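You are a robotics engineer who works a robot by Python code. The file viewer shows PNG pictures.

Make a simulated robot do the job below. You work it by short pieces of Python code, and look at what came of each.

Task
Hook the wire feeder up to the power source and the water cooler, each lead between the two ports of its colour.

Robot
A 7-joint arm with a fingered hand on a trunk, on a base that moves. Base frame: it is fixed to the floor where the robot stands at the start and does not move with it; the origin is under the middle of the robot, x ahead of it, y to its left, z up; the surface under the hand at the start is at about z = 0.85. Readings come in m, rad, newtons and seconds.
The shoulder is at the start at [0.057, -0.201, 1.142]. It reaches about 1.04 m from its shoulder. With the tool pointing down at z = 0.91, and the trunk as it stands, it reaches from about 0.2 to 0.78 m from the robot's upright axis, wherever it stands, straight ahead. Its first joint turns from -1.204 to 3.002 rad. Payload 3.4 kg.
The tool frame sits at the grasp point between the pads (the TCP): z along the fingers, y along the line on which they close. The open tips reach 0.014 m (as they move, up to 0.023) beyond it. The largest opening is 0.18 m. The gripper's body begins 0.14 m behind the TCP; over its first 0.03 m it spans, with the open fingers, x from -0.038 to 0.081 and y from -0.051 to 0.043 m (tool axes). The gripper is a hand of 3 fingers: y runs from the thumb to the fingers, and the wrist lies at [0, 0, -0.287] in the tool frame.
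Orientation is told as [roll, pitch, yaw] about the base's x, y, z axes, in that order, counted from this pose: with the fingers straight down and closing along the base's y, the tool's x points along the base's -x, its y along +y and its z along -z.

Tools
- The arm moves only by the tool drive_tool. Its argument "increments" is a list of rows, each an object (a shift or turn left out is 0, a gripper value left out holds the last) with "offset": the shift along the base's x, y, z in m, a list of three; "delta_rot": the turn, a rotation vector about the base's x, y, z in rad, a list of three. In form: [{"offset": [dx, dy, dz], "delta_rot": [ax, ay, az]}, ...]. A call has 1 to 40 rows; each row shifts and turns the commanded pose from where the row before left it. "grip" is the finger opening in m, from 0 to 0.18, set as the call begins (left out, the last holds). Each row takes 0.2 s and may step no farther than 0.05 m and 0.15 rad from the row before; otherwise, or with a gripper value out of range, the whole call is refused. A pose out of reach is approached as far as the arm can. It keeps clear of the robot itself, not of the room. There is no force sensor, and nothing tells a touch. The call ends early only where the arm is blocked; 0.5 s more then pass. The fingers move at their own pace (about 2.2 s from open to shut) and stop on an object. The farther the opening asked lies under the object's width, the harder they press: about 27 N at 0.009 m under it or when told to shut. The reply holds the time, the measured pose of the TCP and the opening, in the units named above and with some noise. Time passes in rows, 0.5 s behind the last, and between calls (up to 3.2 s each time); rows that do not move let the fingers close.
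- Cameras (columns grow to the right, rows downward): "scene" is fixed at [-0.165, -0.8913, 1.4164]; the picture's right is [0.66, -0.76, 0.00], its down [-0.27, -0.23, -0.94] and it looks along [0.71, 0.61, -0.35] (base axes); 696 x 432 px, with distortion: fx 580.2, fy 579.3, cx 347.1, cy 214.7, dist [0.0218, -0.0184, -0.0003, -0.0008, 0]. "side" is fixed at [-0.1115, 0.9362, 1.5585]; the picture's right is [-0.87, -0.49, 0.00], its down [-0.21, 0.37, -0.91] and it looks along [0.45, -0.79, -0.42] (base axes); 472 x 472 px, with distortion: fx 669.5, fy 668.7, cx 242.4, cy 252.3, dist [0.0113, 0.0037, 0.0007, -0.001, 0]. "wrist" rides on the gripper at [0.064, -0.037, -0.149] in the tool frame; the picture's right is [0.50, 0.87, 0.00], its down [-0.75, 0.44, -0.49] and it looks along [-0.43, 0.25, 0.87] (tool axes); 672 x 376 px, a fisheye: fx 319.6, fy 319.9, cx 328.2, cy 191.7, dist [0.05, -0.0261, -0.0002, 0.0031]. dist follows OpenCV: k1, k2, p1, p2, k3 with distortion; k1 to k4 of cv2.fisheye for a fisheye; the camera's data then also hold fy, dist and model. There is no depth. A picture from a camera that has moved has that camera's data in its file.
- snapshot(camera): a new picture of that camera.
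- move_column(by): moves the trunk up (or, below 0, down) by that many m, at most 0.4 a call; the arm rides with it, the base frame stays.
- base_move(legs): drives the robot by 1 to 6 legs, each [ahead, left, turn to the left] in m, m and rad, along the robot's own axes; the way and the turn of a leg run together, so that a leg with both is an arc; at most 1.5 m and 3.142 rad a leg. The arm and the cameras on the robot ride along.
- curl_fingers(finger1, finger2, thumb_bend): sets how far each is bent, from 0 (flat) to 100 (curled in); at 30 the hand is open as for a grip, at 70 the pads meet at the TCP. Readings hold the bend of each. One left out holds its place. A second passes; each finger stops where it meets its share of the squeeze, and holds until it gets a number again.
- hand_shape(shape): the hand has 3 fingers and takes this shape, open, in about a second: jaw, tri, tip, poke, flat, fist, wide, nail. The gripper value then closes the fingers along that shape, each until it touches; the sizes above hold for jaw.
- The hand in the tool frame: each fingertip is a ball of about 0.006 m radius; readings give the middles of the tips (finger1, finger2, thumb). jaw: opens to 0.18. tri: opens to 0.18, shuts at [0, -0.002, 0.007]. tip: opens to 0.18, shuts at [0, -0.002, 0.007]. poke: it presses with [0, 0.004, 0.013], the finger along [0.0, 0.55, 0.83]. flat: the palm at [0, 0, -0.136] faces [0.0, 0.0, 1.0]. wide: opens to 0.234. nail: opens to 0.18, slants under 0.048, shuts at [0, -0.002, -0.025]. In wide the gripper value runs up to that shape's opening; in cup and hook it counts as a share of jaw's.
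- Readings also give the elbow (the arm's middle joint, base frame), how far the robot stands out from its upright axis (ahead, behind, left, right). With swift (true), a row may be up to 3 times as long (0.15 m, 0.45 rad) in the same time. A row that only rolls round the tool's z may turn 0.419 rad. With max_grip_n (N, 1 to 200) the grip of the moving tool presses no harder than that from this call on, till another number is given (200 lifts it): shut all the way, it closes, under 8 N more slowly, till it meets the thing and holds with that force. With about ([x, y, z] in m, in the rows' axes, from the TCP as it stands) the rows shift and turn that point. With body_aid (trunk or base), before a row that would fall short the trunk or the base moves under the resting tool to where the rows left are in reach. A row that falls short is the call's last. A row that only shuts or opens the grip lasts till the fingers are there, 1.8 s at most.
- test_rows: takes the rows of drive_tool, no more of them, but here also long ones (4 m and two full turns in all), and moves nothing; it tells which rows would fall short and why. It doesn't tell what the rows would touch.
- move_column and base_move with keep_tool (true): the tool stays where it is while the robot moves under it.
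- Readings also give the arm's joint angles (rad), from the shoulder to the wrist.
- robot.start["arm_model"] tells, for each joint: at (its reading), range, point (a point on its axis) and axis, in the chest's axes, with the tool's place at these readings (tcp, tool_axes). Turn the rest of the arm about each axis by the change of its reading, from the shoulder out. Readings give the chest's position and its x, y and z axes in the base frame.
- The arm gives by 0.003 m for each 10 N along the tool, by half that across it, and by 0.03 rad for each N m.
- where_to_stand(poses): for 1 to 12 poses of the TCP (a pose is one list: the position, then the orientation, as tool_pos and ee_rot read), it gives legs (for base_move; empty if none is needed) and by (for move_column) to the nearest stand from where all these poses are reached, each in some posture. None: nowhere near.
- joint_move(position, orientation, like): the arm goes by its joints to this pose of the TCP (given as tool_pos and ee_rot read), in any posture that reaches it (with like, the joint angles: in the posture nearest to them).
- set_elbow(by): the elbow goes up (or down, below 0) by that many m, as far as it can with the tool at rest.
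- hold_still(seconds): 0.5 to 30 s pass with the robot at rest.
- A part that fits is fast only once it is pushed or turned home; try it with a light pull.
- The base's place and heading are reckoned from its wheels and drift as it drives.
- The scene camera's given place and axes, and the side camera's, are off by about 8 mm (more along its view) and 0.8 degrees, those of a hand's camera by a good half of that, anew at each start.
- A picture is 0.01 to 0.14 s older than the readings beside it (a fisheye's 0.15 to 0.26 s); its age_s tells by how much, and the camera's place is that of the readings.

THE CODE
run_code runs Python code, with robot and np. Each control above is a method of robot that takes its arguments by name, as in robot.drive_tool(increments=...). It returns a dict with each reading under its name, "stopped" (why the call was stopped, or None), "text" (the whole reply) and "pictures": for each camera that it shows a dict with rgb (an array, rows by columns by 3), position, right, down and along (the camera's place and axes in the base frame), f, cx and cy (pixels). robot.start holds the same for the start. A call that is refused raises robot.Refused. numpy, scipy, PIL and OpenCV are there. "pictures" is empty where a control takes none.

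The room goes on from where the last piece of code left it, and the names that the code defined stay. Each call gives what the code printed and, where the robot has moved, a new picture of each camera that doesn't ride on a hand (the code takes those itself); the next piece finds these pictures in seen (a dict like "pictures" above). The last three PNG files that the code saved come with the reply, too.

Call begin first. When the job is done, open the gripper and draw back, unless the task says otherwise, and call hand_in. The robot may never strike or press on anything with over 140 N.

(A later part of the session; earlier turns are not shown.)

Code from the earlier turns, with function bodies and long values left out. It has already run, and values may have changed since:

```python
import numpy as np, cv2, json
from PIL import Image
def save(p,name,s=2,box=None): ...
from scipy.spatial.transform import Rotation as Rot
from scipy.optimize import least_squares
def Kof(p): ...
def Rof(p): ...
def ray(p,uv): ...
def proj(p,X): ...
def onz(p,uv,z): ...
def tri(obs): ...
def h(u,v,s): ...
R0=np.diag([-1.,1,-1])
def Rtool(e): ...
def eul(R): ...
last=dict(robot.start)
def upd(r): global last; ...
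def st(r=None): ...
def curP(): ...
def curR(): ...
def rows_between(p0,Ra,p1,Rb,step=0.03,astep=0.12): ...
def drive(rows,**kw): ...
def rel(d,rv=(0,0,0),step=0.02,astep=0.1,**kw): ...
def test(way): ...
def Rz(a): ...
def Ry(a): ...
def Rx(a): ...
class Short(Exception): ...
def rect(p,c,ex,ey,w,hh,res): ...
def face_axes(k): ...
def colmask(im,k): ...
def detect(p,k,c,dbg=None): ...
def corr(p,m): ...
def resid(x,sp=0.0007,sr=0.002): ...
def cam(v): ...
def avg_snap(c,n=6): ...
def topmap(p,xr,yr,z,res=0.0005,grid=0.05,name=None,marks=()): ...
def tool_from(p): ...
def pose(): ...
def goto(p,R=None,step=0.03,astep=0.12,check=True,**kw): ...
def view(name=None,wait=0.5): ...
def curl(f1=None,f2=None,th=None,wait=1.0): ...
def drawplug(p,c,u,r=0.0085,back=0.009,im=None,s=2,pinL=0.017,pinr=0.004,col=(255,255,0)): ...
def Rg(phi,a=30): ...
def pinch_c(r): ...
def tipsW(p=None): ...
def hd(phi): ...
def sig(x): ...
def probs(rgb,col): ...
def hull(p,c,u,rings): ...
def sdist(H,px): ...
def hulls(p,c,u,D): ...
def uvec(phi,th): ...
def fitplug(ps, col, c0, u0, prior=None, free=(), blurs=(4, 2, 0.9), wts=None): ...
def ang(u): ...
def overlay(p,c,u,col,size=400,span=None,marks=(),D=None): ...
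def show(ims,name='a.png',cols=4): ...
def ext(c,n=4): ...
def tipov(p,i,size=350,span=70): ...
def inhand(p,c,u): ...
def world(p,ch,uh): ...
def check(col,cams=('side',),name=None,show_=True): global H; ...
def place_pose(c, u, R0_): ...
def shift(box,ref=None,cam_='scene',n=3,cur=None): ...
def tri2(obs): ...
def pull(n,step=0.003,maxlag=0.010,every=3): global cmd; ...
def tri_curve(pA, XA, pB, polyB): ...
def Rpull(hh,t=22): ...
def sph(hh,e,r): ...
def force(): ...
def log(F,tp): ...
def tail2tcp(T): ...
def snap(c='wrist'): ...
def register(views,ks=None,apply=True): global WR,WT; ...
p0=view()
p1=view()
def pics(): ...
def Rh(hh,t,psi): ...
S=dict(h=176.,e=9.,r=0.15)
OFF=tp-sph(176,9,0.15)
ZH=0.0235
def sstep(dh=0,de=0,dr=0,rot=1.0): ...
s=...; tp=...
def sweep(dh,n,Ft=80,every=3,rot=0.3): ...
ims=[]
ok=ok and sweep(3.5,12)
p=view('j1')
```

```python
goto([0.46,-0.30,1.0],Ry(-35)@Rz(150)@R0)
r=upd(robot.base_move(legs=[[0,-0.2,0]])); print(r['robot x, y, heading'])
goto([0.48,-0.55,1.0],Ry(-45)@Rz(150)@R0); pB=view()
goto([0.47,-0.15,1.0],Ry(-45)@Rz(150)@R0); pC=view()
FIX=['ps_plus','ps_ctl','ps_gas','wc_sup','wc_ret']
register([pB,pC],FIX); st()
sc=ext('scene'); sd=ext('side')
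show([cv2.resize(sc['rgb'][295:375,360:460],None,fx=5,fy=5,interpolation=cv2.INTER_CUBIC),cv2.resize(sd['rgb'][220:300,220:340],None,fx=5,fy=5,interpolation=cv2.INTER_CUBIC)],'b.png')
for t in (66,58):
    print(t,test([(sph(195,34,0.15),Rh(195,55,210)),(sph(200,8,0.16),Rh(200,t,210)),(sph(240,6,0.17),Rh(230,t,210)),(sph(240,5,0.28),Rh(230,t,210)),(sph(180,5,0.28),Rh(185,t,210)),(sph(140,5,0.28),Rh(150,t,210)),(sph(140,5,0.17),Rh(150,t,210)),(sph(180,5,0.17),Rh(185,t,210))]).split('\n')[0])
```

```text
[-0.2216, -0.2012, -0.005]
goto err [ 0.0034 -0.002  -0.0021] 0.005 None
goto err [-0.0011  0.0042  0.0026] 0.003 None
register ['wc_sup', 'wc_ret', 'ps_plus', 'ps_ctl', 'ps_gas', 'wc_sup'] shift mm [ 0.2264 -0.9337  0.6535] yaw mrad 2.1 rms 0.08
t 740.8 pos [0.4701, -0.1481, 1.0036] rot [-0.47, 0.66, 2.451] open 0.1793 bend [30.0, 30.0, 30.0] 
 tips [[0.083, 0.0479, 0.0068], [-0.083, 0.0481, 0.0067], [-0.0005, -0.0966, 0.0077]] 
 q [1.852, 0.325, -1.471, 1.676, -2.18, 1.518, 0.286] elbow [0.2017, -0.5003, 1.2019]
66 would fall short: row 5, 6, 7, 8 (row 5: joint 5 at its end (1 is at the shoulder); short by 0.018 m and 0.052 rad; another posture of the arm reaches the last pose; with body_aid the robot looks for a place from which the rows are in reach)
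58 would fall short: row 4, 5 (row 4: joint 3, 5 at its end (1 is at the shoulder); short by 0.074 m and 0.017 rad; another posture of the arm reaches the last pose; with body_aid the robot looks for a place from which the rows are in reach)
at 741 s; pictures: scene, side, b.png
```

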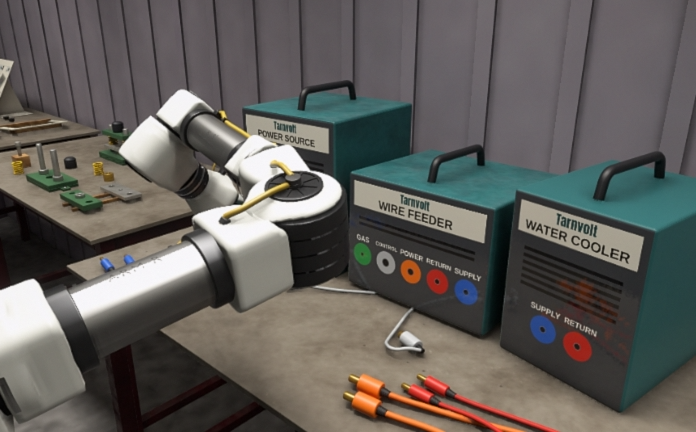

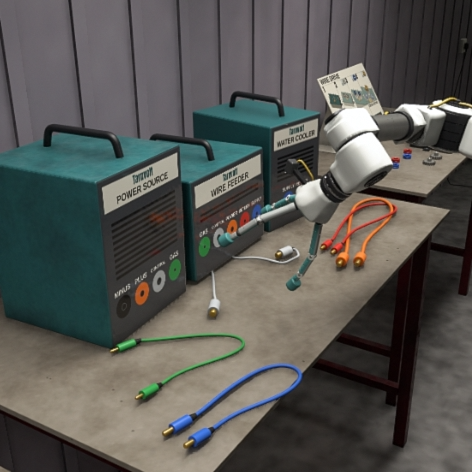

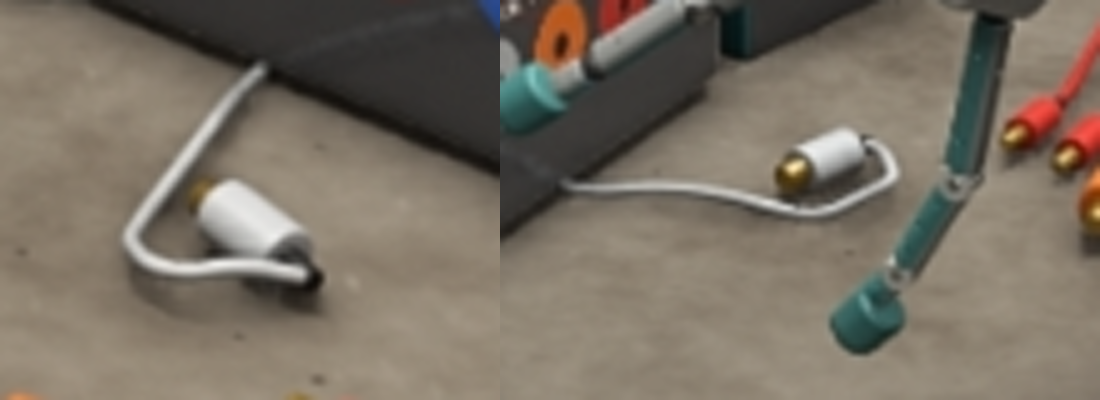

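```python
upd(robot.drive_tool(increments=[{}]*2,grip=0.03))
goto([0.36,-0.36,1.15],Ry(-70)@Rz(90)@R0); st()
q=np.array(last['joint angles']); like=q.copy(); like[4]+=np.pi; like[5]*=-1; like[6]+=-np.pi if q[6]>0 else np.pi; print(like)
r=upd(robot.joint_move(position=last['tool_pos'],orientation=last['ee_rot'],like=like.tolist())); st()
for t in (66,58):
  for psi in (-150,):
    print(t,test([(sph(190,5,0.13),Rh(190,7,33)),(sph(195,34,0.15),Rh(195,55,33)),(sph(195,34,0.15),Rh(195,55,-60)),(sph(195,34,0.15),Rh(195,55,psi))]).split('\n')[0])
    print(t,test([(sph(195,34,0.15),Rh(195,55,0)),(sph(195,34,0.15),Rh(195,55,psi)),(sph(200,8,0.16),Rh(200,t,psi)),(sph(240,6,0.17),Rh(230,t,psi)),(sph(240,5,0.28),Rh(230,t,psi)),(sph(180,5,0.28),Rh(185,t,psi)),(sph(140,5,0.28),Rh(150,t,psi)),(sph(140,5,0.17),Rh(150,t,psi)),(sph(180,5,0.17),Rh(185,t,psi))]).split('\n')[0])
```

```text
t 746.3 pos [0.3615, -0.3611, 1.1499] rot [-1.216, -0.001, 1.568] open 0.03 bend [63.0, 63.0, 63.0] 
 tips [[0.0186, 0.0107, 0.0077], [-0.018, 0.0115, 0.0069], [0.0006, -0.0202, 0.0069]] 
 q [1.841, 0.97, -1.115, 2.412, -2.295, 1.646, 1.271] elbow [0.0678, -0.7083, 1.1912]
[ 1.841   0.97   -1.115   2.412   0.8466 -1.646  -1.8706]
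t 748.0 pos [0.361, -0.3614, 1.1498] rot [-1.216, -0.001, 1.566] open 0.03 bend [63.0, 63.0, 63.0] 
 tips [[0.0186, 0.0107, 0.0077], [-0.0185, 0.011, 0.0083], [0.0006, -0.0202, 0.0069]] 
 q [2.161, 0.988, -1.473, 2.402, -2.243, 1.513, 1.41] elbow [0.0442, -0.7102, 1.2497]
66 would fall short: row 4 (row 4: joint 5, 7 at its end (1 is at the shoulder); short by 0.002 m and 0.733 rad; another posture of the arm reaches the last pose; with body_aid the robot looks for a place from which the rows are in reach)
66 would fall short: row 2, 3, 6, 7, 8, 9 (row 2: joint 5, 7 at its end (1 is at the shoulder); short by 0.001 m and 0.733 rad; another posture of the arm reaches the last pose; with body_aid the robot looks for a place from which the rows are in reach)
58 would fall short: row 4 (row 4: joint 5, 7 at its end (1 is at the shoulder); short by 0.002 m and 0.733 rad; another posture of the arm reaches the last pose; with body_aid the robot looks for a place from which the rows are in reach)
58 would fall short: row 2, 3, 6, 7, 8, 9 (row 2: joint 5, 7 at its end (1 is at the shoulder); short by 0.001 m and 0.733 rad; another posture of the arm reaches the last pose; with body_aid the robot looks for a place from which the rows are in reach)
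at 748 s; pictures: scene, side
```

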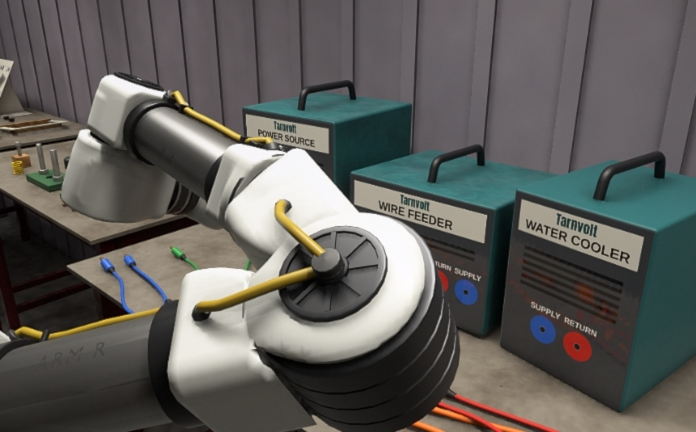

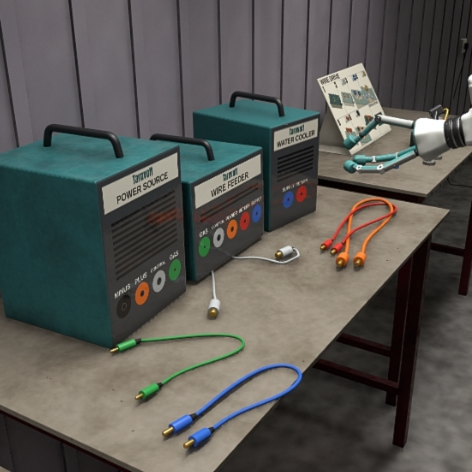

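```python
AM=robot.start['arm_model']
def fk(q,r=None):
    r=r or last; Rc=np.array(r['chest axes']).T; pc_=np.array(r['chest position'])
    Rr=np.eye(3); t=np.zeros(3); P=[]
    for qi,a0_,pt,ax in zip(q,AM['at'],AM['point'],AM['axis']):
        pt=np.array(pt); P.append(Rr@pt+t)
        Ri=Rot.from_rotvec(np.array(ax)/np.linalg.norm(ax)*(qi-a0_)).as_matrix()
        t=Rr@(pt-Ri@pt)+t; Rr=Rr@Ri
    tcp=Rr@np.array(AM['tcp'])+t; Rt=Rr@np.array(AM['tool_axes']).T
    return Rc@tcp+pc_,Rc@Rt,np.array(P)@Rc.T+pc_
q=np.array(last['joint angles']); a,b,P=fk(q); print(a,last['tool_pos'],eul(b),last['ee_rot']); print(P)
for q2 in ([2.0,1.2,-1.5,1.6,-2.2,0.3,1.4],[2.2,1.1,-1.5,1.7,-2.2,0.3,1.4],[2.3,1.1,-1.5,1.8,-2.2,0.25,1.4],[2.3,1.3,-1.5,1.9,-2.2,0.25,1.4]):
    a,b,P=fk(q2); print(a,b[:,2],P[3],P[5])
```

```text
[ 0.3581 -0.3564  1.1526] [0.361, -0.3614, 1.1498] [-1.2204  0.0015  1.5676] [-1.216, -0.001, 1.566]
[[-0.1661 -0.331   1.1411]
 [-0.1665 -0.4059  1.1411]
 [-0.1102 -0.5025  1.1695]
 [ 0.0436 -0.7107  1.2507]
 [ 0.0836 -0.6039  1.2817]
 [ 0.0883 -0.3554  1.2512]
 [ 0.14   -0.3555  1.2324]]
[ 0.5816 -0.5355  1.3133] [0.969  0.2123 0.1265] [-0.0074 -0.7537  1.1937] [ 0.3033 -0.5965  1.2769]
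[ 0.5141 -0.4032  1.4481] [0.8713 0.3979 0.2873] [ 0.0085 -0.7352  1.241 ] [ 0.2639 -0.5174  1.3655]
[ 0.4424 -0.3427  1.5013] [0.7719 0.514  0.3742] [-0.0024 -0.7352  1.2581] [ 0.2207 -0.4903  1.3938]
[ 0.4162 -0.4289  1.482 ] [0.8114 0.4257 0.4006] [-0.0595 -0.7687  1.2187] [ 0.1831 -0.5512  1.3669]
at 748 s; pictures: none, as the robot has not moved
```

```python
q2=np.array([2.2,1.1,-1.5,1.7,-2.2,0.3,1.4]); a,b,P=fk(q2)
goto([0.38,-0.36,1.35]); 
r=upd(robot.joint_move(position=a.tolist(),orientation=eul(b).tolist(),like=q2.tolist())); st()
q3=np.array(last['joint angles']); q3[4]+=np.pi; q3[5]=-0.45; q3[6]-=np.pi; a,b,P=fk(q3); print(q3,a)
r=upd(robot.joint_move(position=a.tolist(),orientation=eul(b).tolist(),like=q3.tolist())); st()
```

```text
Traceback (most recent call last):
  File "code78", line 4, in <module>
    r=upd(robot.joint_move(position=a.tolist(),orientation=eul(b).tolist(),like=q2.tolist())); st()
          ~~~~~~~~~~~~~~~~^^^^^^^^^^^^^^^^^^^^^^^^^^^^^^^^^^^^^^^^^^^^^^^^^^^^^^^^^^^^^^^^^^
Refused: it found no way there; nothing moved
at 750 s; pictures: scene, side
```

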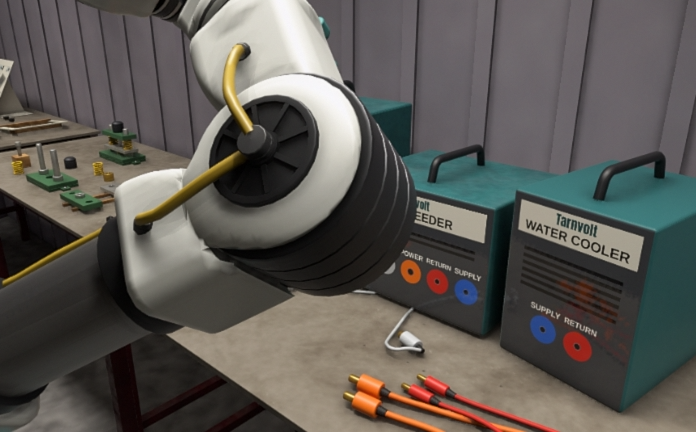

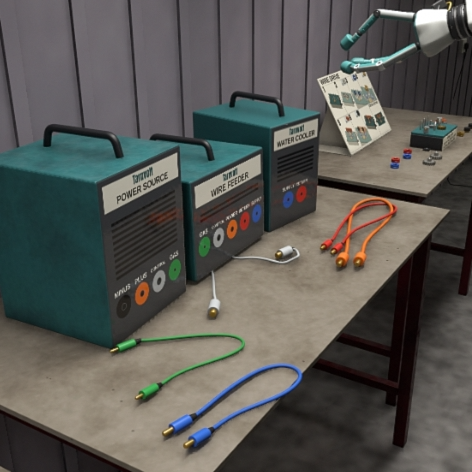

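```python
st()
def follow(qs,dry=True):
    rows=[]; q0=np.array(last['joint angles']); pa,Ra,_=fk(q0); pts_=[]
    for q1 in qs:
        q1=np.array(q1,float); n=int(np.ceil(np.abs(q1-q0).max()/0.08))
        for i in range(1,n+1):
            pb,Rb,P=fk(q0+(q1-q0)*i/n); rows+=rows_between(pa,Ra,pb,Rb,0.04,0.13); pa,Ra=pb,Rb; pts_.append(pb)
        q0=q1
    pts_=np.array(pts_); print(len(rows),'tcp range',pts_.min(0),pts_.max(0))
    if not dry: drive(rows); st()
q2=[2.25,1.1,-1.5,1.75,-2.2,0.3,1.4]; q3=[2.25,1.1,-1.5,1.75,-2.2,-0.6,1.4]; q4=[2.25,1.1,-1.5,1.75,0.9,-0.6,-1.5]
follow([q2,q3,q4]); follow([q2,q3],dry=False)
```

```text
t 750.1 pos [0.3803, -0.3604, 1.3505] rot [-1.216, -0.001, 1.566] open 0.03 bend [63.0, 63.0, 63.0] 
 tips [[0.0186, 0.0107, 0.0077], [-0.0176, 0.0111, 0.0076], [0.0006, -0.0202, 0.0069]] 
 q [2.382, 0.867, -1.323, 1.958, -1.943, 1.546, 1.051] elbow [0.0382, -0.68, 1.3238]
67 tcp range [ 0.2602 -0.5454  1.3606] [ 0.5216 -0.2889  1.702 ]
28 tcp range [ 0.2664 -0.3767  1.3606] [ 0.4801 -0.2889  1.5739]
t 756.3 pos [0.2715, -0.2928, 1.572] rot [-2.284, 0.016, 3.003] open 0.03 bend [63.0, 63.0, 63.0] 
 tips [[0.0186, 0.0107, 0.0077], [-0.0177, 0.0109, 0.0084], [0.0006, -0.0202, 0.0069]] 
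 q [1.332, 0.51, -0.267, 1.758, -0.853, 0.553, -0.555] elbow [0.1646, -0.5872, 1.0495]
at 756 s; pictures: scene, side
```

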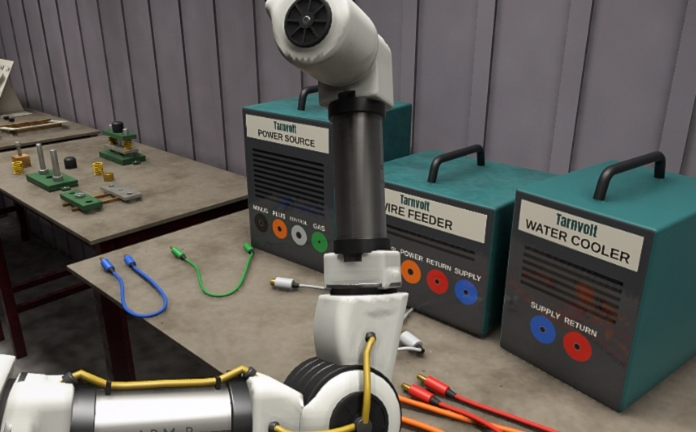

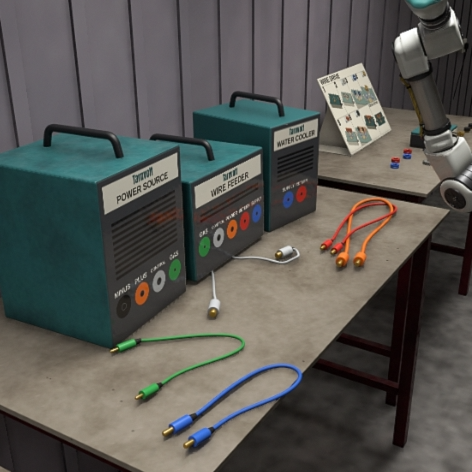

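```python
q=np.array(last['joint angles'])
for q3 in ([1.5,0.6,-0.5,1.758,-0.85,-0.6,-0.555],[1.332,0.51,-0.267,1.758,-0.3,-0.6,-0.9],[1.332,0.51,-0.267,1.758,2.29,-0.553,2.58]):
    a,b,P=fk(q3); print(a,P[3])
    try:
        r=upd(robot.joint_move(position=a.tolist(),orientation=eul(b).tolist(),like=q3)); st()
        if last['joint angles'][5]<0: break
    except robot.Refused as e: print('refused',e)
```

```text
[ 0.3374 -0.4846  1.6855] [ 0.1585 -0.6128  1.1043]
t 761.0 pos [0.3371, -0.4852, 1.686] rot [-3.036, -0.397, 2.659] open 0.0301 bend [63.0, 63.0, 63.0] 
 tips [[0.0186, 0.0107, 0.0077], [-0.0177, 0.0109, 0.0084], [0.0006, -0.0202, 0.0069]] 
 q [-0.264, 2.265, 0.693, 1.806, -0.602, -1.274, 0.45] elbow [-0.0455, -0.6868, 1.3769]
at 761 s; pictures: scene, side
```

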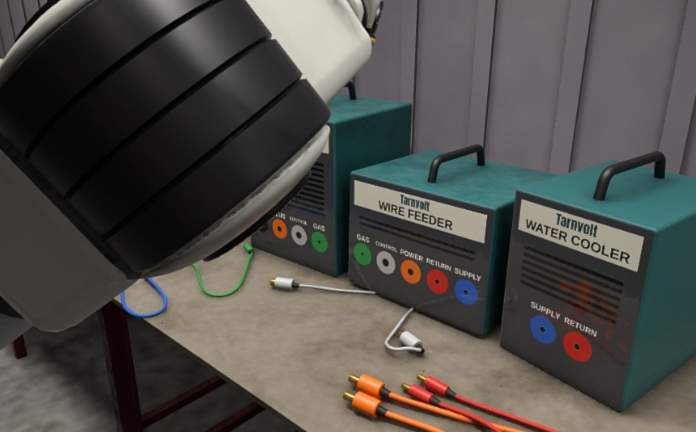

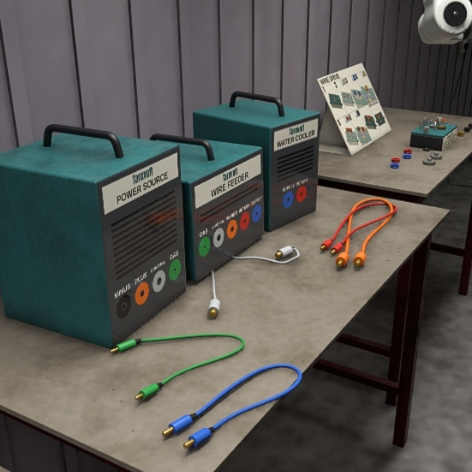

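```python
Rn=curR(); print(Rn)
def Rto(R,z):
    a=R[:,2]; z=np.array(z,float); z/=np.linalg.norm(z); ax=np.cross(a,z); s=np.linalg.norm(ax)
    return Rot.from_rotvec(ax/s*np.arctan2(s,a@z)).as_matrix()@R
R1=Rto(Rn,[1,0,0.3]); R2=Rto(R1,[1,0,-0.6])
def psi_of(R,t): 
    M=Ry(t)@R@R0.T; return np.degrees(np.arctan2(M[1,0],M[0,0]))
print('psi',psi_of(R2,59))
w=[([0.48,-0.45,1.5],R1),([0.48,-0.4,1.2],R2)]
print(test(w).split('\n')[0])
goto(*w[0]); st()
goto(*w[1]); st()
```

```text
[[ 0.8169  0.4254  0.3895]
 [-0.428   0.8998 -0.0851]
 [-0.3867 -0.0972  0.9171]]
psi 23.146536294585037
every row is in reach
t 763.1 pos [0.4798, -0.4517, 1.4998] rot [-2.222, -1.077, 2.17] open 0.0301 bend [63.0, 63.0, 63.0] 
 tips [[0.0186, 0.0107, 0.0077], [-0.0177, 0.0109, 0.0084], [0.0006, -0.0202, 0.0069]] 
 q [-0.127, 2.299, 0.522, 2.014, 0.119, -0.791, 0.129] elbow [-0.0792, -0.6837, 1.3975]
goto err [0.0016 0.0031 0.0036] 0.005 None
t 765.9 pos [0.4815, -0.3984, 1.2037] rot [-0.587, -0.911, 0.698] open 0.0301 bend [63.0, 63.0, 63.0] 
 tips [[0.0186, 0.0107, 0.0077], [-0.0177, 0.0109, 0.0084], [0.0006, -0.0202, 0.0069]] 
 q [-0.325, 2.377, 0.681, 2.194, 1.059, -0.883, -0.396] elbow [-0.0222, -0.6567, 1.3986]
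at 766 s; pictures: scene, side
```

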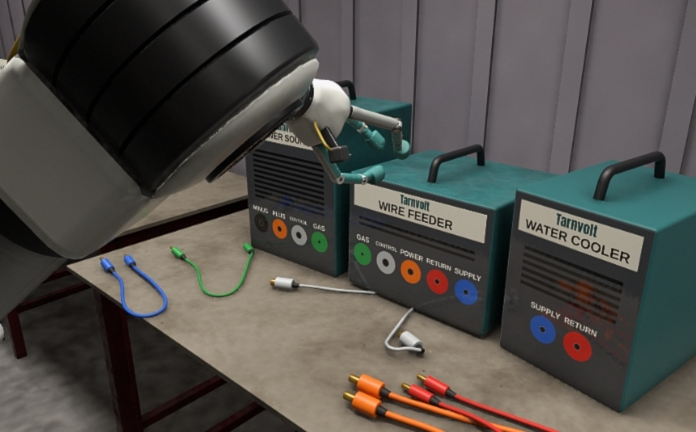

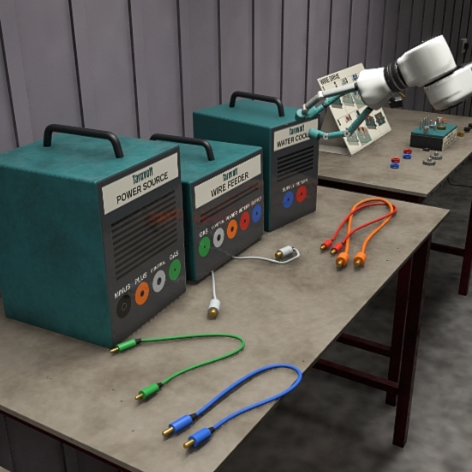

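```python
def t1(w): return test(w).split('\n')[0][:260]
for t in (66,58):
  for psi,mid in ((-150,-60),(210,120)):
    print(t,psi,t1([(sph(190,5,0.13),Rh(190,7,33)),(sph(195,34,0.15),Rh(195,55,33)),(sph(195,34,0.15),Rh(195,55,mid)),(sph(195,34,0.15),Rh(195,55,psi)),(sph(200,8,0.16),Rh(200,t,psi)),(sph(240,6,0.17),Rh(230,t,psi)),(sph(240,5,0.28),Rh(230,t,psi)),(sph(180,5,0.28),Rh(185,t,psi)),(sph(140,5,0.28),Rh(150,t,psi)),(sph(140,5,0.17),Rh(150,t,psi)),(sph(180,5,0.17),Rh(185,t,psi))]))
print(t1([([0.55,-0.45,0.93],Rg(0)),([0.58,-0.66,0.93],Rg(-11)),([0.6,-0.2,0.93],Rg(0))]))
```

```text
66 -150 would fall short: row 1, 5, 6, 7, 8, 9, 10, 11 (row 1: joint 1, 2 at its end (1 is at the shoulder); short by 0.034 m and 0.105 rad; another posture of the arm reaches the last pose; with body_aid the robot looks for a place from which the rows are in reach)
66 210 would fall short: row 1, 9, 10, 11 (row 1: joint 1, 2 at its end (1 is at the shoulder); short by 0.034 m and 0.105 rad; another posture of the arm reaches the last pose; with body_aid the robot looks for a place from which the rows are in reach)
58 -150 would fall short: row 1, 6, 7, 8, 9, 10, 11 (row 1: joint 1, 2 at its end (1 is at the shoulder); short by 0.034 m and 0.105 rad; another posture of the arm reaches the last pose; with body_aid the robot looks for a place from which the rows are in reach)
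58 210 would fall short: row 1, 6, 7, 8, 9, 10, 11 (row 1: joint 1, 2 at its end (1 is at the shoulder); short by 0.034 m and 0.105 rad; another posture of the arm reaches the last pose; with body_aid the robot looks for a place from which the rows are in reach)
would fall short: row 3 (row 3: joint 1, 2 at its end (1 is at the shoulder); short by 0.173 m and 0.07 rad; another posture of the arm reaches the last pose; with body_aid the robot looks for a place from which the rows are in reach)
at 766 s; pictures: scene, side
```

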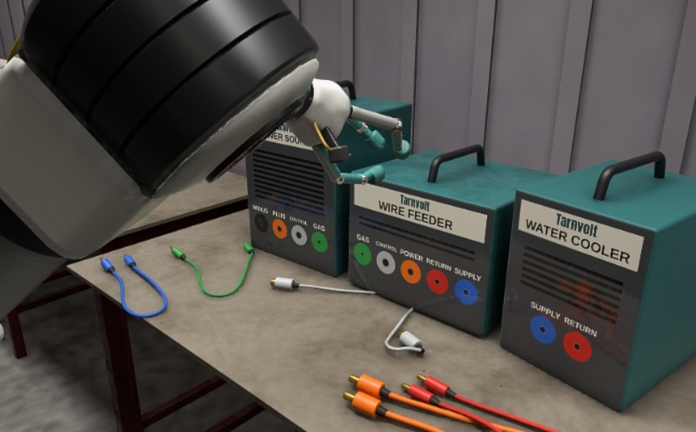

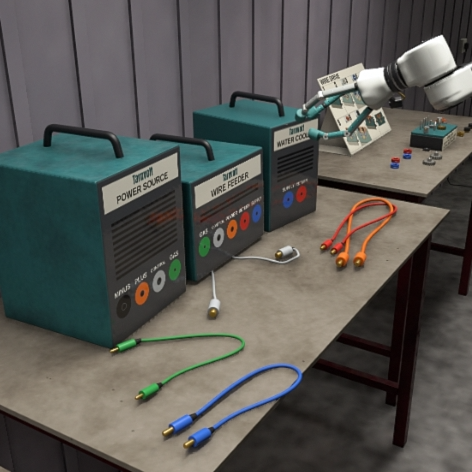

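```python
LO=np.array([r_[0] for r_ in AM['range']])+0.03; HI=np.array([r_[1] for r_ in AM['range']])-0.03
def ik(p,R,q0,w=0.002):
    q0=np.array(q0,float)
    def f(q):
        a,b,_=fk(q); return np.r_[a-p,0.3*Rot.from_matrix(b@R.T).as_rotvec(),w*(q-q0)]
    so=least_squares(f,np.clip(q0,LO+1e-3,HI-1e-3),bounds=(LO,HI)); return so.x,np.linalg.norm(so.fun[:6])
goto([0.44,-0.45,1.45],Rto(curR(),[1,0,0.1])); st()
for P_,z in (([0.44,-0.45,1.45],[1,0,0.1]),([0.50,-0.55,1.40],[1,0,0.0]),([0.42,-0.5,1.6],[1,0,1.0]),([0.337,-0.485,1.686],[0.39,-0.085,0.917])):
    R=Rto(curR(),z); ql,e=ik(np.array(P_),R,[1.9,0.9,-1.2,1.9,0.3,-0.8,0]); print(ql,e)
    if ql[5]>-0.15: continue
    try:
        r=upd(robot.joint_move(position=P_,orientation=eul(R).tolist(),like=ql.tolist())); st()
        q=last['joint angles']
        if q[5]<0 and q[0]>1: break
    except robot.Refused as e: print('refused',e)
```

```text
goto err [-0.0006 -0.0041 -0.0027] 0.004 None
t 768.3 pos [0.4388, -0.4551, 1.4487] rot [-1.815, -1.158, 1.788] open 0.0301 bend [63.0, 63.0, 63.0] 
 tips [[0.0186, 0.0107, 0.0077], [-0.0177, 0.0109, 0.0084], [0.0006, -0.0202, 0.0069]] 
 q [-0.176, 2.128, 0.75, 2.208, 0.508, -0.927, -0.297] elbow [-0.0772, -0.7207, 1.3502]
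[ 2.1069  1.082  -1.3771  2.203   0.5225 -1.2057 -0.7061] 1.9967340530893777e-05
t 770.0 pos [0.4416, -0.4492, 1.4508] rot [-1.828, -1.16, 1.809] open 0.0301 bend [63.0, 63.0, 63.0] 
 tips [[0.0186, 0.0107, 0.0077], [-0.0177, 0.0109, 0.0084], [0.0006, -0.0202, 0.0069]] 
 q [0.166, 2.435, 0.237, 2.173, 0.312, -0.672, 0.202] elbow [-0.1487, -0.6516, 1.441]
[ 2.0136  1.2098 -1.3848  2.0351  0.623  -0.9506 -0.8669] 3.0051291643077375e-05
t 771.2 pos [0.5007, -0.5496, 1.3993] rot [-1.571, -1.171, 1.574] open 0.0301 bend [63.0, 63.0, 63.0] 
 tips [[0.0186, 0.0107, 0.0077], [-0.0177, 0.0109, 0.0084], [0.0006, -0.0202, 0.0069]] 
 q [0.089, 2.351, 0.089, 1.965, 0.143, -0.419, 0.244] elbow [-0.125, -0.6767, 1.4154]
[ 1.8777  1.0733 -1.2395  1.8757 -0.4373 -0.7743 -0.2394] 1.907522675118846e-05
t 772.8 pos [0.4202, -0.5011, 1.6004] rot [-2.77, -0.718, 2.602] open 0.0301 bend [63.0, 63.0, 63.0] 
 tips [[0.0186, 0.0107, 0.0077], [-0.0177, 0.0109, 0.0084], [0.0006, -0.0202, 0.0069]] 
 q [-0.075, 2.279, 0.377, 1.883, -0.475, -0.986, 0.59] elbow [-0.0902, -0.6895, 1.3927]
[ 1.9608  0.9643 -1.2463  1.7625 -0.8262 -0.9333 -0.0044] 3.1546039595105744e-05
t 774.2 pos [0.3381, -0.4853, 1.6852] rot [-3.048, -0.399, 2.692] open 0.0301 bend [63.0, 63.0, 63.0] 
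 tips [[0.0186, 0.0107, 0.0077], [-0.0177, 0.0109, 0.0084], [0.0006, -0.0202, 0.0069]] 
 q [-0.145, 2.351, 0.503, 1.817, -0.545, -1.335, 0.595] elbow [-0.0704, -0.669, 1.4075]
at 774 s; pictures: scene, side
```

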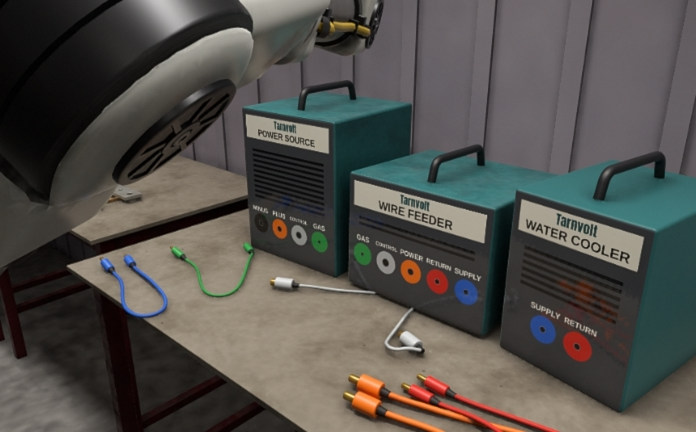

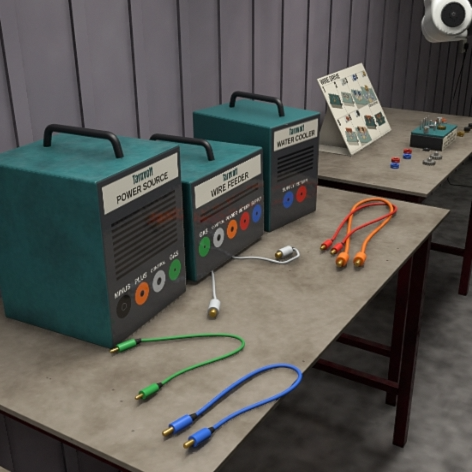

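```python
goto([0.46,-0.58,1.38],Rto(curR(),[1,0,0.0])); st()
r=upd(robot.set_elbow(by=-0.2)); st()
r=upd(robot.set_elbow(by=-0.12)); st()
```

```text
t 777.2 pos [0.4592, -0.5825, 1.3816] rot [-1.582, -1.209, 1.58] open 0.0301 bend [63.0, 63.0, 63.0] 
 tips [[0.0186, 0.0107, 0.0077], [-0.0177, 0.0109, 0.0084], [0.0006, -0.0202, 0.0069]] 
 q [0.258, 2.227, -0.042, 2.075, 0.145, -0.428, 0.159] elbow [-0.1677, -0.7105, 1.382]
t 780.5 pos [0.4589, -0.5825, 1.3814] rot [-1.581, -1.21, 1.576] open 0.0301 bend [63.0, 63.0, 63.0] 
 tips [[0.0186, 0.0107, 0.0077], [-0.0177, 0.0109, 0.0084], [0.0006, -0.0202, 0.0069]] 
 q [-1.058, 1.784, 1.709, 2.161, 0.656, -0.932, -0.833] elbow [-0.0633, -0.777, 1.1856]
t 781.4 pos [0.4583, -0.5831, 1.3814] rot [-1.579, -1.21, 1.575] open 0.0301 bend [63.0, 63.0, 63.0] 
 tips [[0.0186, 0.0107, 0.0077], [-0.0177, 0.0109, 0.0084], [0.0006, -0.0202, 0.0069]] 
 q [-1.108, 1.789, 1.768, 2.161, 0.66, -0.942, -0.843] elbow [-0.0589, -0.7739, 1.1815]
at 781 s; pictures: scene, side
```

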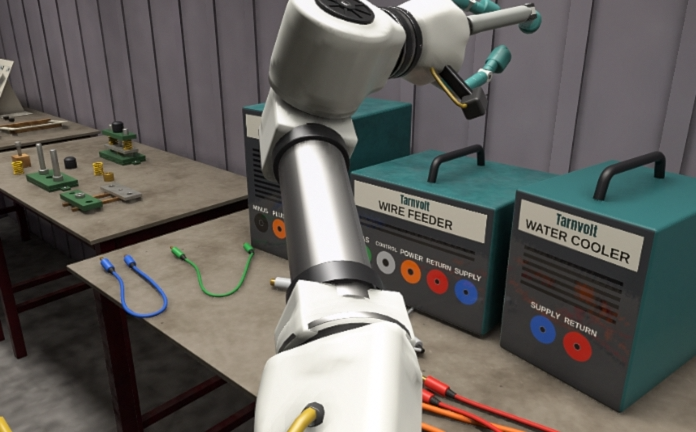

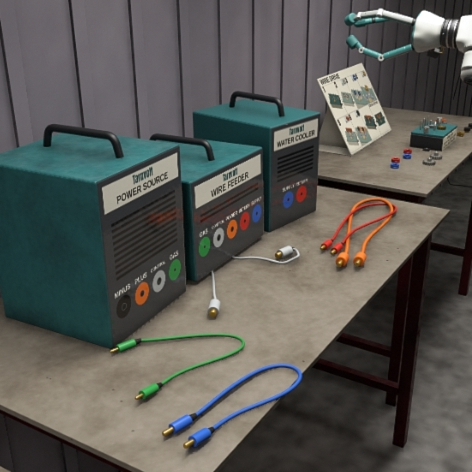

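```python
r=upd(robot.set_elbow(by=0.18)); st()
goto([0.29,-0.65,1.36]); st()
r=upd(robot.set_elbow(by=-0.25)); st()
```

```text
t 784.6 pos [0.4587, -0.5831, 1.381] rot [-1.581, -1.211, 1.576] open 0.0301 bend [63.0, 63.0, 63.0] 
 tips [[0.0186, 0.0107, 0.0077], [-0.0177, 0.0109, 0.0084], [0.0006, -0.0202, 0.0069]] 
 q [0.26, 2.183, 0.003, 2.091, 0.244, -0.459, 0.03] elbow [-0.1635, -0.7196, 1.3608]
t 786.8 pos [0.2886, -0.6506, 1.3612] rot [-1.583, -1.208, 1.577] open 0.0301 bend [63.0, 63.0, 63.0] 
 tips [[0.0186, 0.0107, 0.0077], [-0.0177, 0.0109, 0.0084], [0.0006, -0.0202, 0.0069]] 
 q [1.082, 2.318, -0.735, 2.358, 0.26, -0.206, -0.091] elbow [-0.353, -0.7012, 1.2987]
t 790.1 pos [0.29, -0.6513, 1.3601] rot [-1.58, -1.211, 1.574] open 0.0301 bend [63.0, 63.0, 63.0] 
 tips [[0.0186, 0.0107, 0.0077], [-0.0177, 0.0109, 0.0084], [0.0006, -0.0202, 0.0069]] 
 q [2.262, 1.792, -1.274, 2.443, 1.094, -0.972, -1.103] elbow [-0.2114, -0.7885, 1.1012]
at 790 s; pictures: scene, side
```

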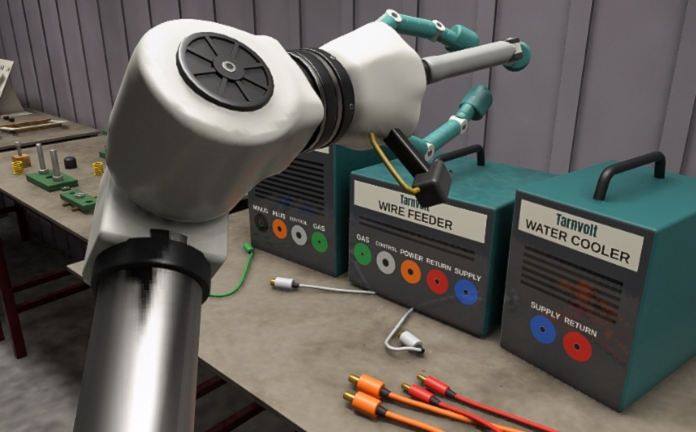

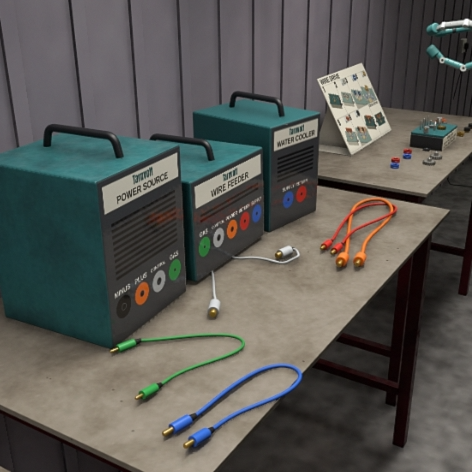

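```python
goto([0.42,-0.52,1.25],Ry(-70)@Rz(30)@R0); st()
goto([0.48,-0.42,1.05],Ry(-35)@Rz(30)@R0); st()
for t in (66,58):
  for psi,mid in ((-150,-60),(210,120)):
    print(t,psi,t1([(sph(190,5,0.13),Rh(190,7,33)),(sph(195,34,0.15),Rh(195,55,33)),(sph(195,34,0.15),Rh(195,55,mid)),(sph(195,34,0.15),Rh(195,55,psi)),(sph(200,8,0.16),Rh(200,t,psi)),(sph(240,6,0.17),Rh(230,t,psi)),(sph(240,5,0.28),Rh(230,t,psi)),(sph(180,5,0.28),Rh(185,t,psi)),(sph(140,5,0.28),Rh(150,t,psi)),(sph(140,5,0.17),Rh(150,t,psi)),(sph(180,5,0.17),Rh(185,t,psi))]))
```

```text
t 792.3 pos [0.4188, -0.5217, 1.2497] rot [-0.942, -0.946, 1.03] open 0.0301 bend [63.0, 63.0, 63.0] 
 tips [[0.0186, 0.0107, 0.0077], [-0.0177, 0.0109, 0.0084], [0.0006, -0.0202, 0.0069]] 
 q [2.059, 1.326, -1.391, 2.361, 0.934, -1.269, -0.984] elbow [-0.0513, -0.7707, 1.1772]
t 794.5 pos [0.4825, -0.421, 1.0529] rot [-0.336, -0.523, 0.611] open 0.0301 bend [63.0, 63.0, 63.0] 
 tips [[0.0186, 0.0107, 0.0077], [-0.0177, 0.0109, 0.0084], [0.0006, -0.0202, 0.0069]] 
 q [1.93, 0.913, -1.524, 2.032, 1.244, -1.447, -0.963] elbow [0.0839, -0.6896, 1.1964]
66 -150 every row is in reach
66 210 would fall short: row 4, 5, 6, 7, 8, 9, 10, 11 (row 4: joint 3, 7 at its end (1 is at the shoulder); short by 0.001 m and 0.367 rad; another posture of the arm reaches the last pose; with body_aid the robot looks for a place from which the rows are in reach)
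58 -150 every row is in reach
58 210 would fall short: row 4, 5, 6, 7, 8 (row 4: joint 3, 7 at its end (1 is at the shoulder); short by 0.001 m and 0.367 rad; another posture of the arm reaches the last pose; with body_aid the robot looks for a place from which the rows are in reach)
at 795 s; pictures: scene, side
```

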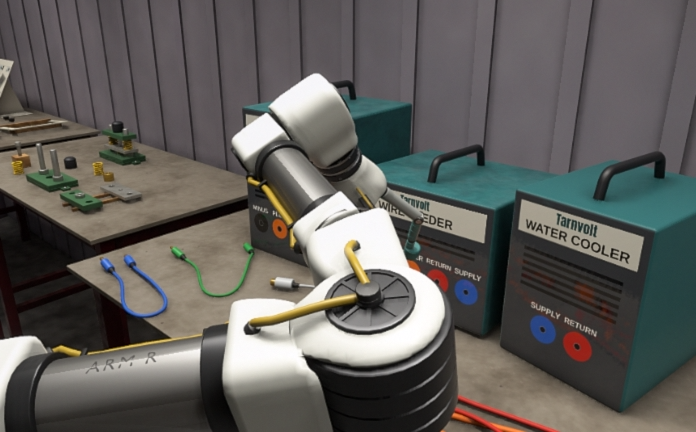

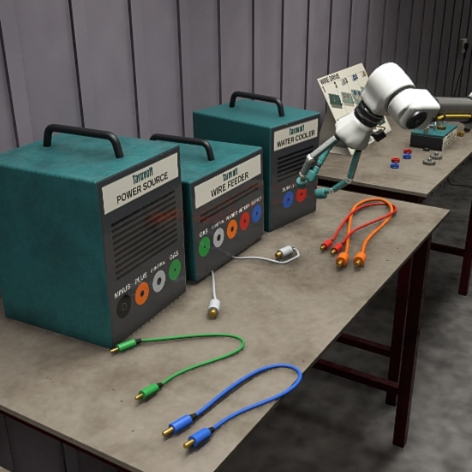

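```python
def pinch_ready(b=59):
    curl(None,45,45,wait=0.5); curl(100,None,None); curl(None,b,b,wait=0.5)
pinch_ready()
c,u,_=fitplug([cam('j1'),sc,sd],'grey',np.array([0.5445,-0.434,0.862]),hd(75)); print(c,ang(u))
R=Rg(ang(u)[0]-180,25); pc=pinch_c(0.011); G=c+0.018*u; G[2]=0.862
goto([0.51,-0.42,0.97],Rg(-50,25)); goto(G+[0,0,0.045]-R@pc,R,step=0.015); print(last['stands out']); pa=view()
c,u,_=fitplug([pa],'grey',c,u,prior=lambda c_,u_: np.r_[(c_[2]-0.862)/0.0003,(u_[2]-u[2])/0.02]); print(c,ang(u))
G=c+0.018*u; G[2]=0.862
goto(G-R@pc,R,step=0.008); p0=view(); print(p0['tp']+p0['tR']@pc-G)
curl(None,72,69); st(); p1=view()
show([overlay(q,c,u,'grey',300) for q in (pa,p0,p1)])
```

```text
[ 0.5424 -0.4316  0.8652] [72.6 -3.9]
Traceback (most recent call last):
  File "code87", line 7, in <module>
    goto([0.51,-0.42,0.97],Rg(-50,25)); goto(G+[0,0,0.045]-R@pc,R,step=0.015); print(last['stands out']); pa=view()
                                        ~~~~^^^^^^^^^^^^^^^^^^^^^^^^^^^^^^^^^
  File "code18", line 13, in goto
    if not t.startswith('every'): raise Short(t)
                                  ^^^^^^^^^^^^^^
Short: would fall short: row 1 (row 1: the arm is stretched; short by 0.004 m and 0.035 rad; the last pose is in reach with the trunk moved by -0.05 m; with body_aid the robot looks for a place from which the rows are in reach)
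fingertips at the last pose, as now bent (base frame): [[0.548, -0.414, 0.991], [0.572, -0.428, 0.909], [0.52, -0.412, 0.909]]
at 802 s; pictures: scene, side
```

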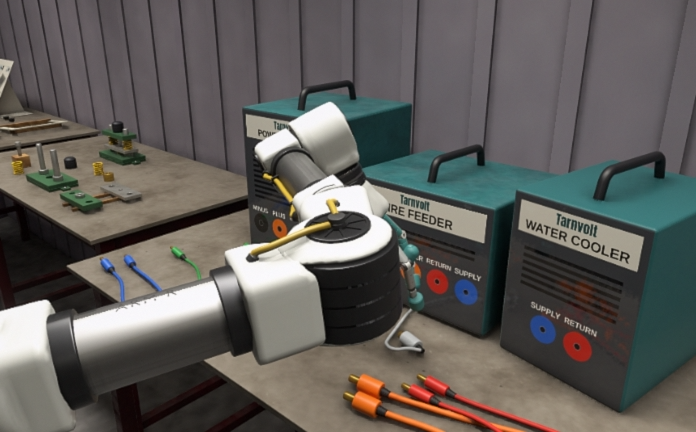

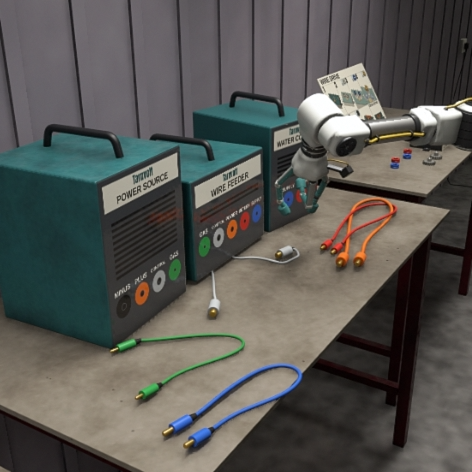

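```python
R=Ry(-7)@Rg(ang(u)[0]-180,8); G=c+0.018*u; G[2]=0.8625
goto(G+[0,0,0.045]-R@pc,R,step=0.015); print(last['stands out']); pa=view()
c,u,_=fitplug([pa],'grey',c,u,prior=lambda c_,u_: np.r_[(c_[2]-0.863)/0.0003,(u_[2]-u[2])/0.02]); print(c,ang(u))
G=c+0.018*u; G[2]=0.8625
goto(G-R@pc,R,step=0.008); p0=view(); print(p0['tp']+p0['tR']@pc-G)
curl(None,72,69); st(); p1=view()
show([overlay(q,c,u,'grey',300) for q in (pa,p0,p1)])
```

```text
[0.826, 0.271, 0.265, 0.405]
[ 0.5434 -0.4353  0.863 ] [72.5 -3.9]
[-0.0008  0.0011 -0.0002]
t 809.4 pos [0.5512, -0.4105, 0.8683] rot [0.053, -0.147, -1.366] open 0.072 bend [100.0, 62.0, 70.0] 
 tips [[-0.0388, -0.0212, -0.0707], [-0.015, 0.0212, 0.0097], [0.0001, -0.006, 0.0073]] 
 q [1.686, 0.442, -1.515, 1.211, 1.381, -1.642, 0.546] elbow [0.1979, -0.5431, 1.1317]
at 810 s; pictures: scene, side, a.png
```

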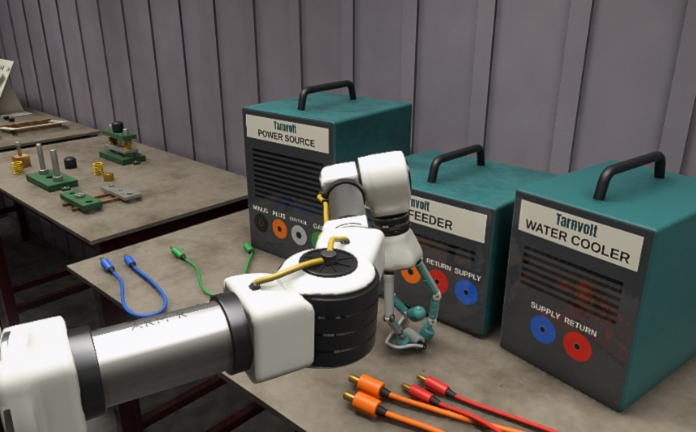

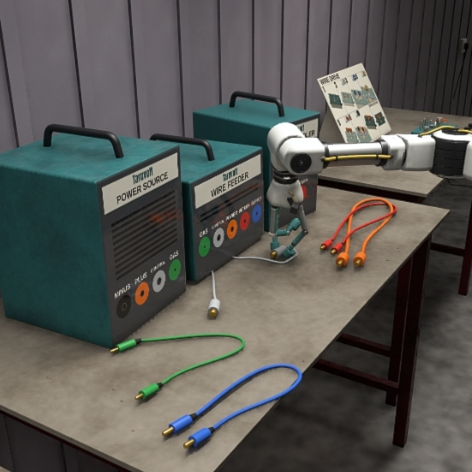

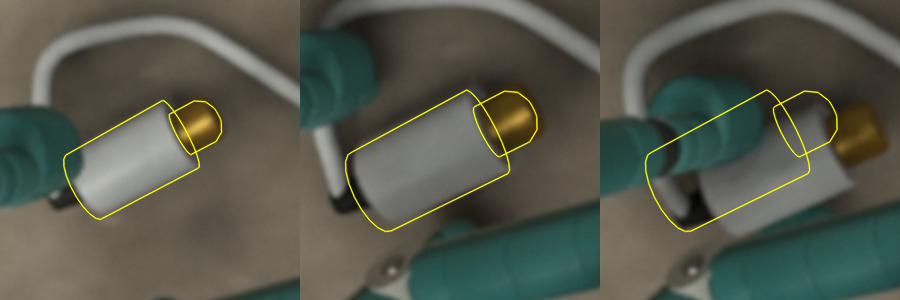

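```python
import inspect, time
p=view('now'); sc=ext('scene',2); sd=ext('side',2)
st()
Image.fromarray(p['rgb']).resize((1344,752),Image.LANCZOS).save('w.png')
Image.fromarray(sc['rgb']).resize((1392,864),Image.LANCZOS).save('sc.png')
Image.fromarray(sd['rgb']).resize((944,944),Image.LANCZOS).save('sd.png')
```

```text
t 810.4 pos [0.5512, -0.4105, 0.8683] rot [0.053, -0.147, -1.366] open 0.072 bend [100.0, 62.0, 70.0] 
 tips [[-0.0388, -0.0212, -0.0707], [-0.015, 0.0212, 0.0097], [0.0001, -0.006, 0.0073]] 
 q [1.686, 0.442, -1.515, 1.211, 1.381, -1.642, 0.546] elbow [0.1979, -0.5431, 1.1317]
at 810 s; pictures: scene, side, w.png, sc.png, sd.png
```

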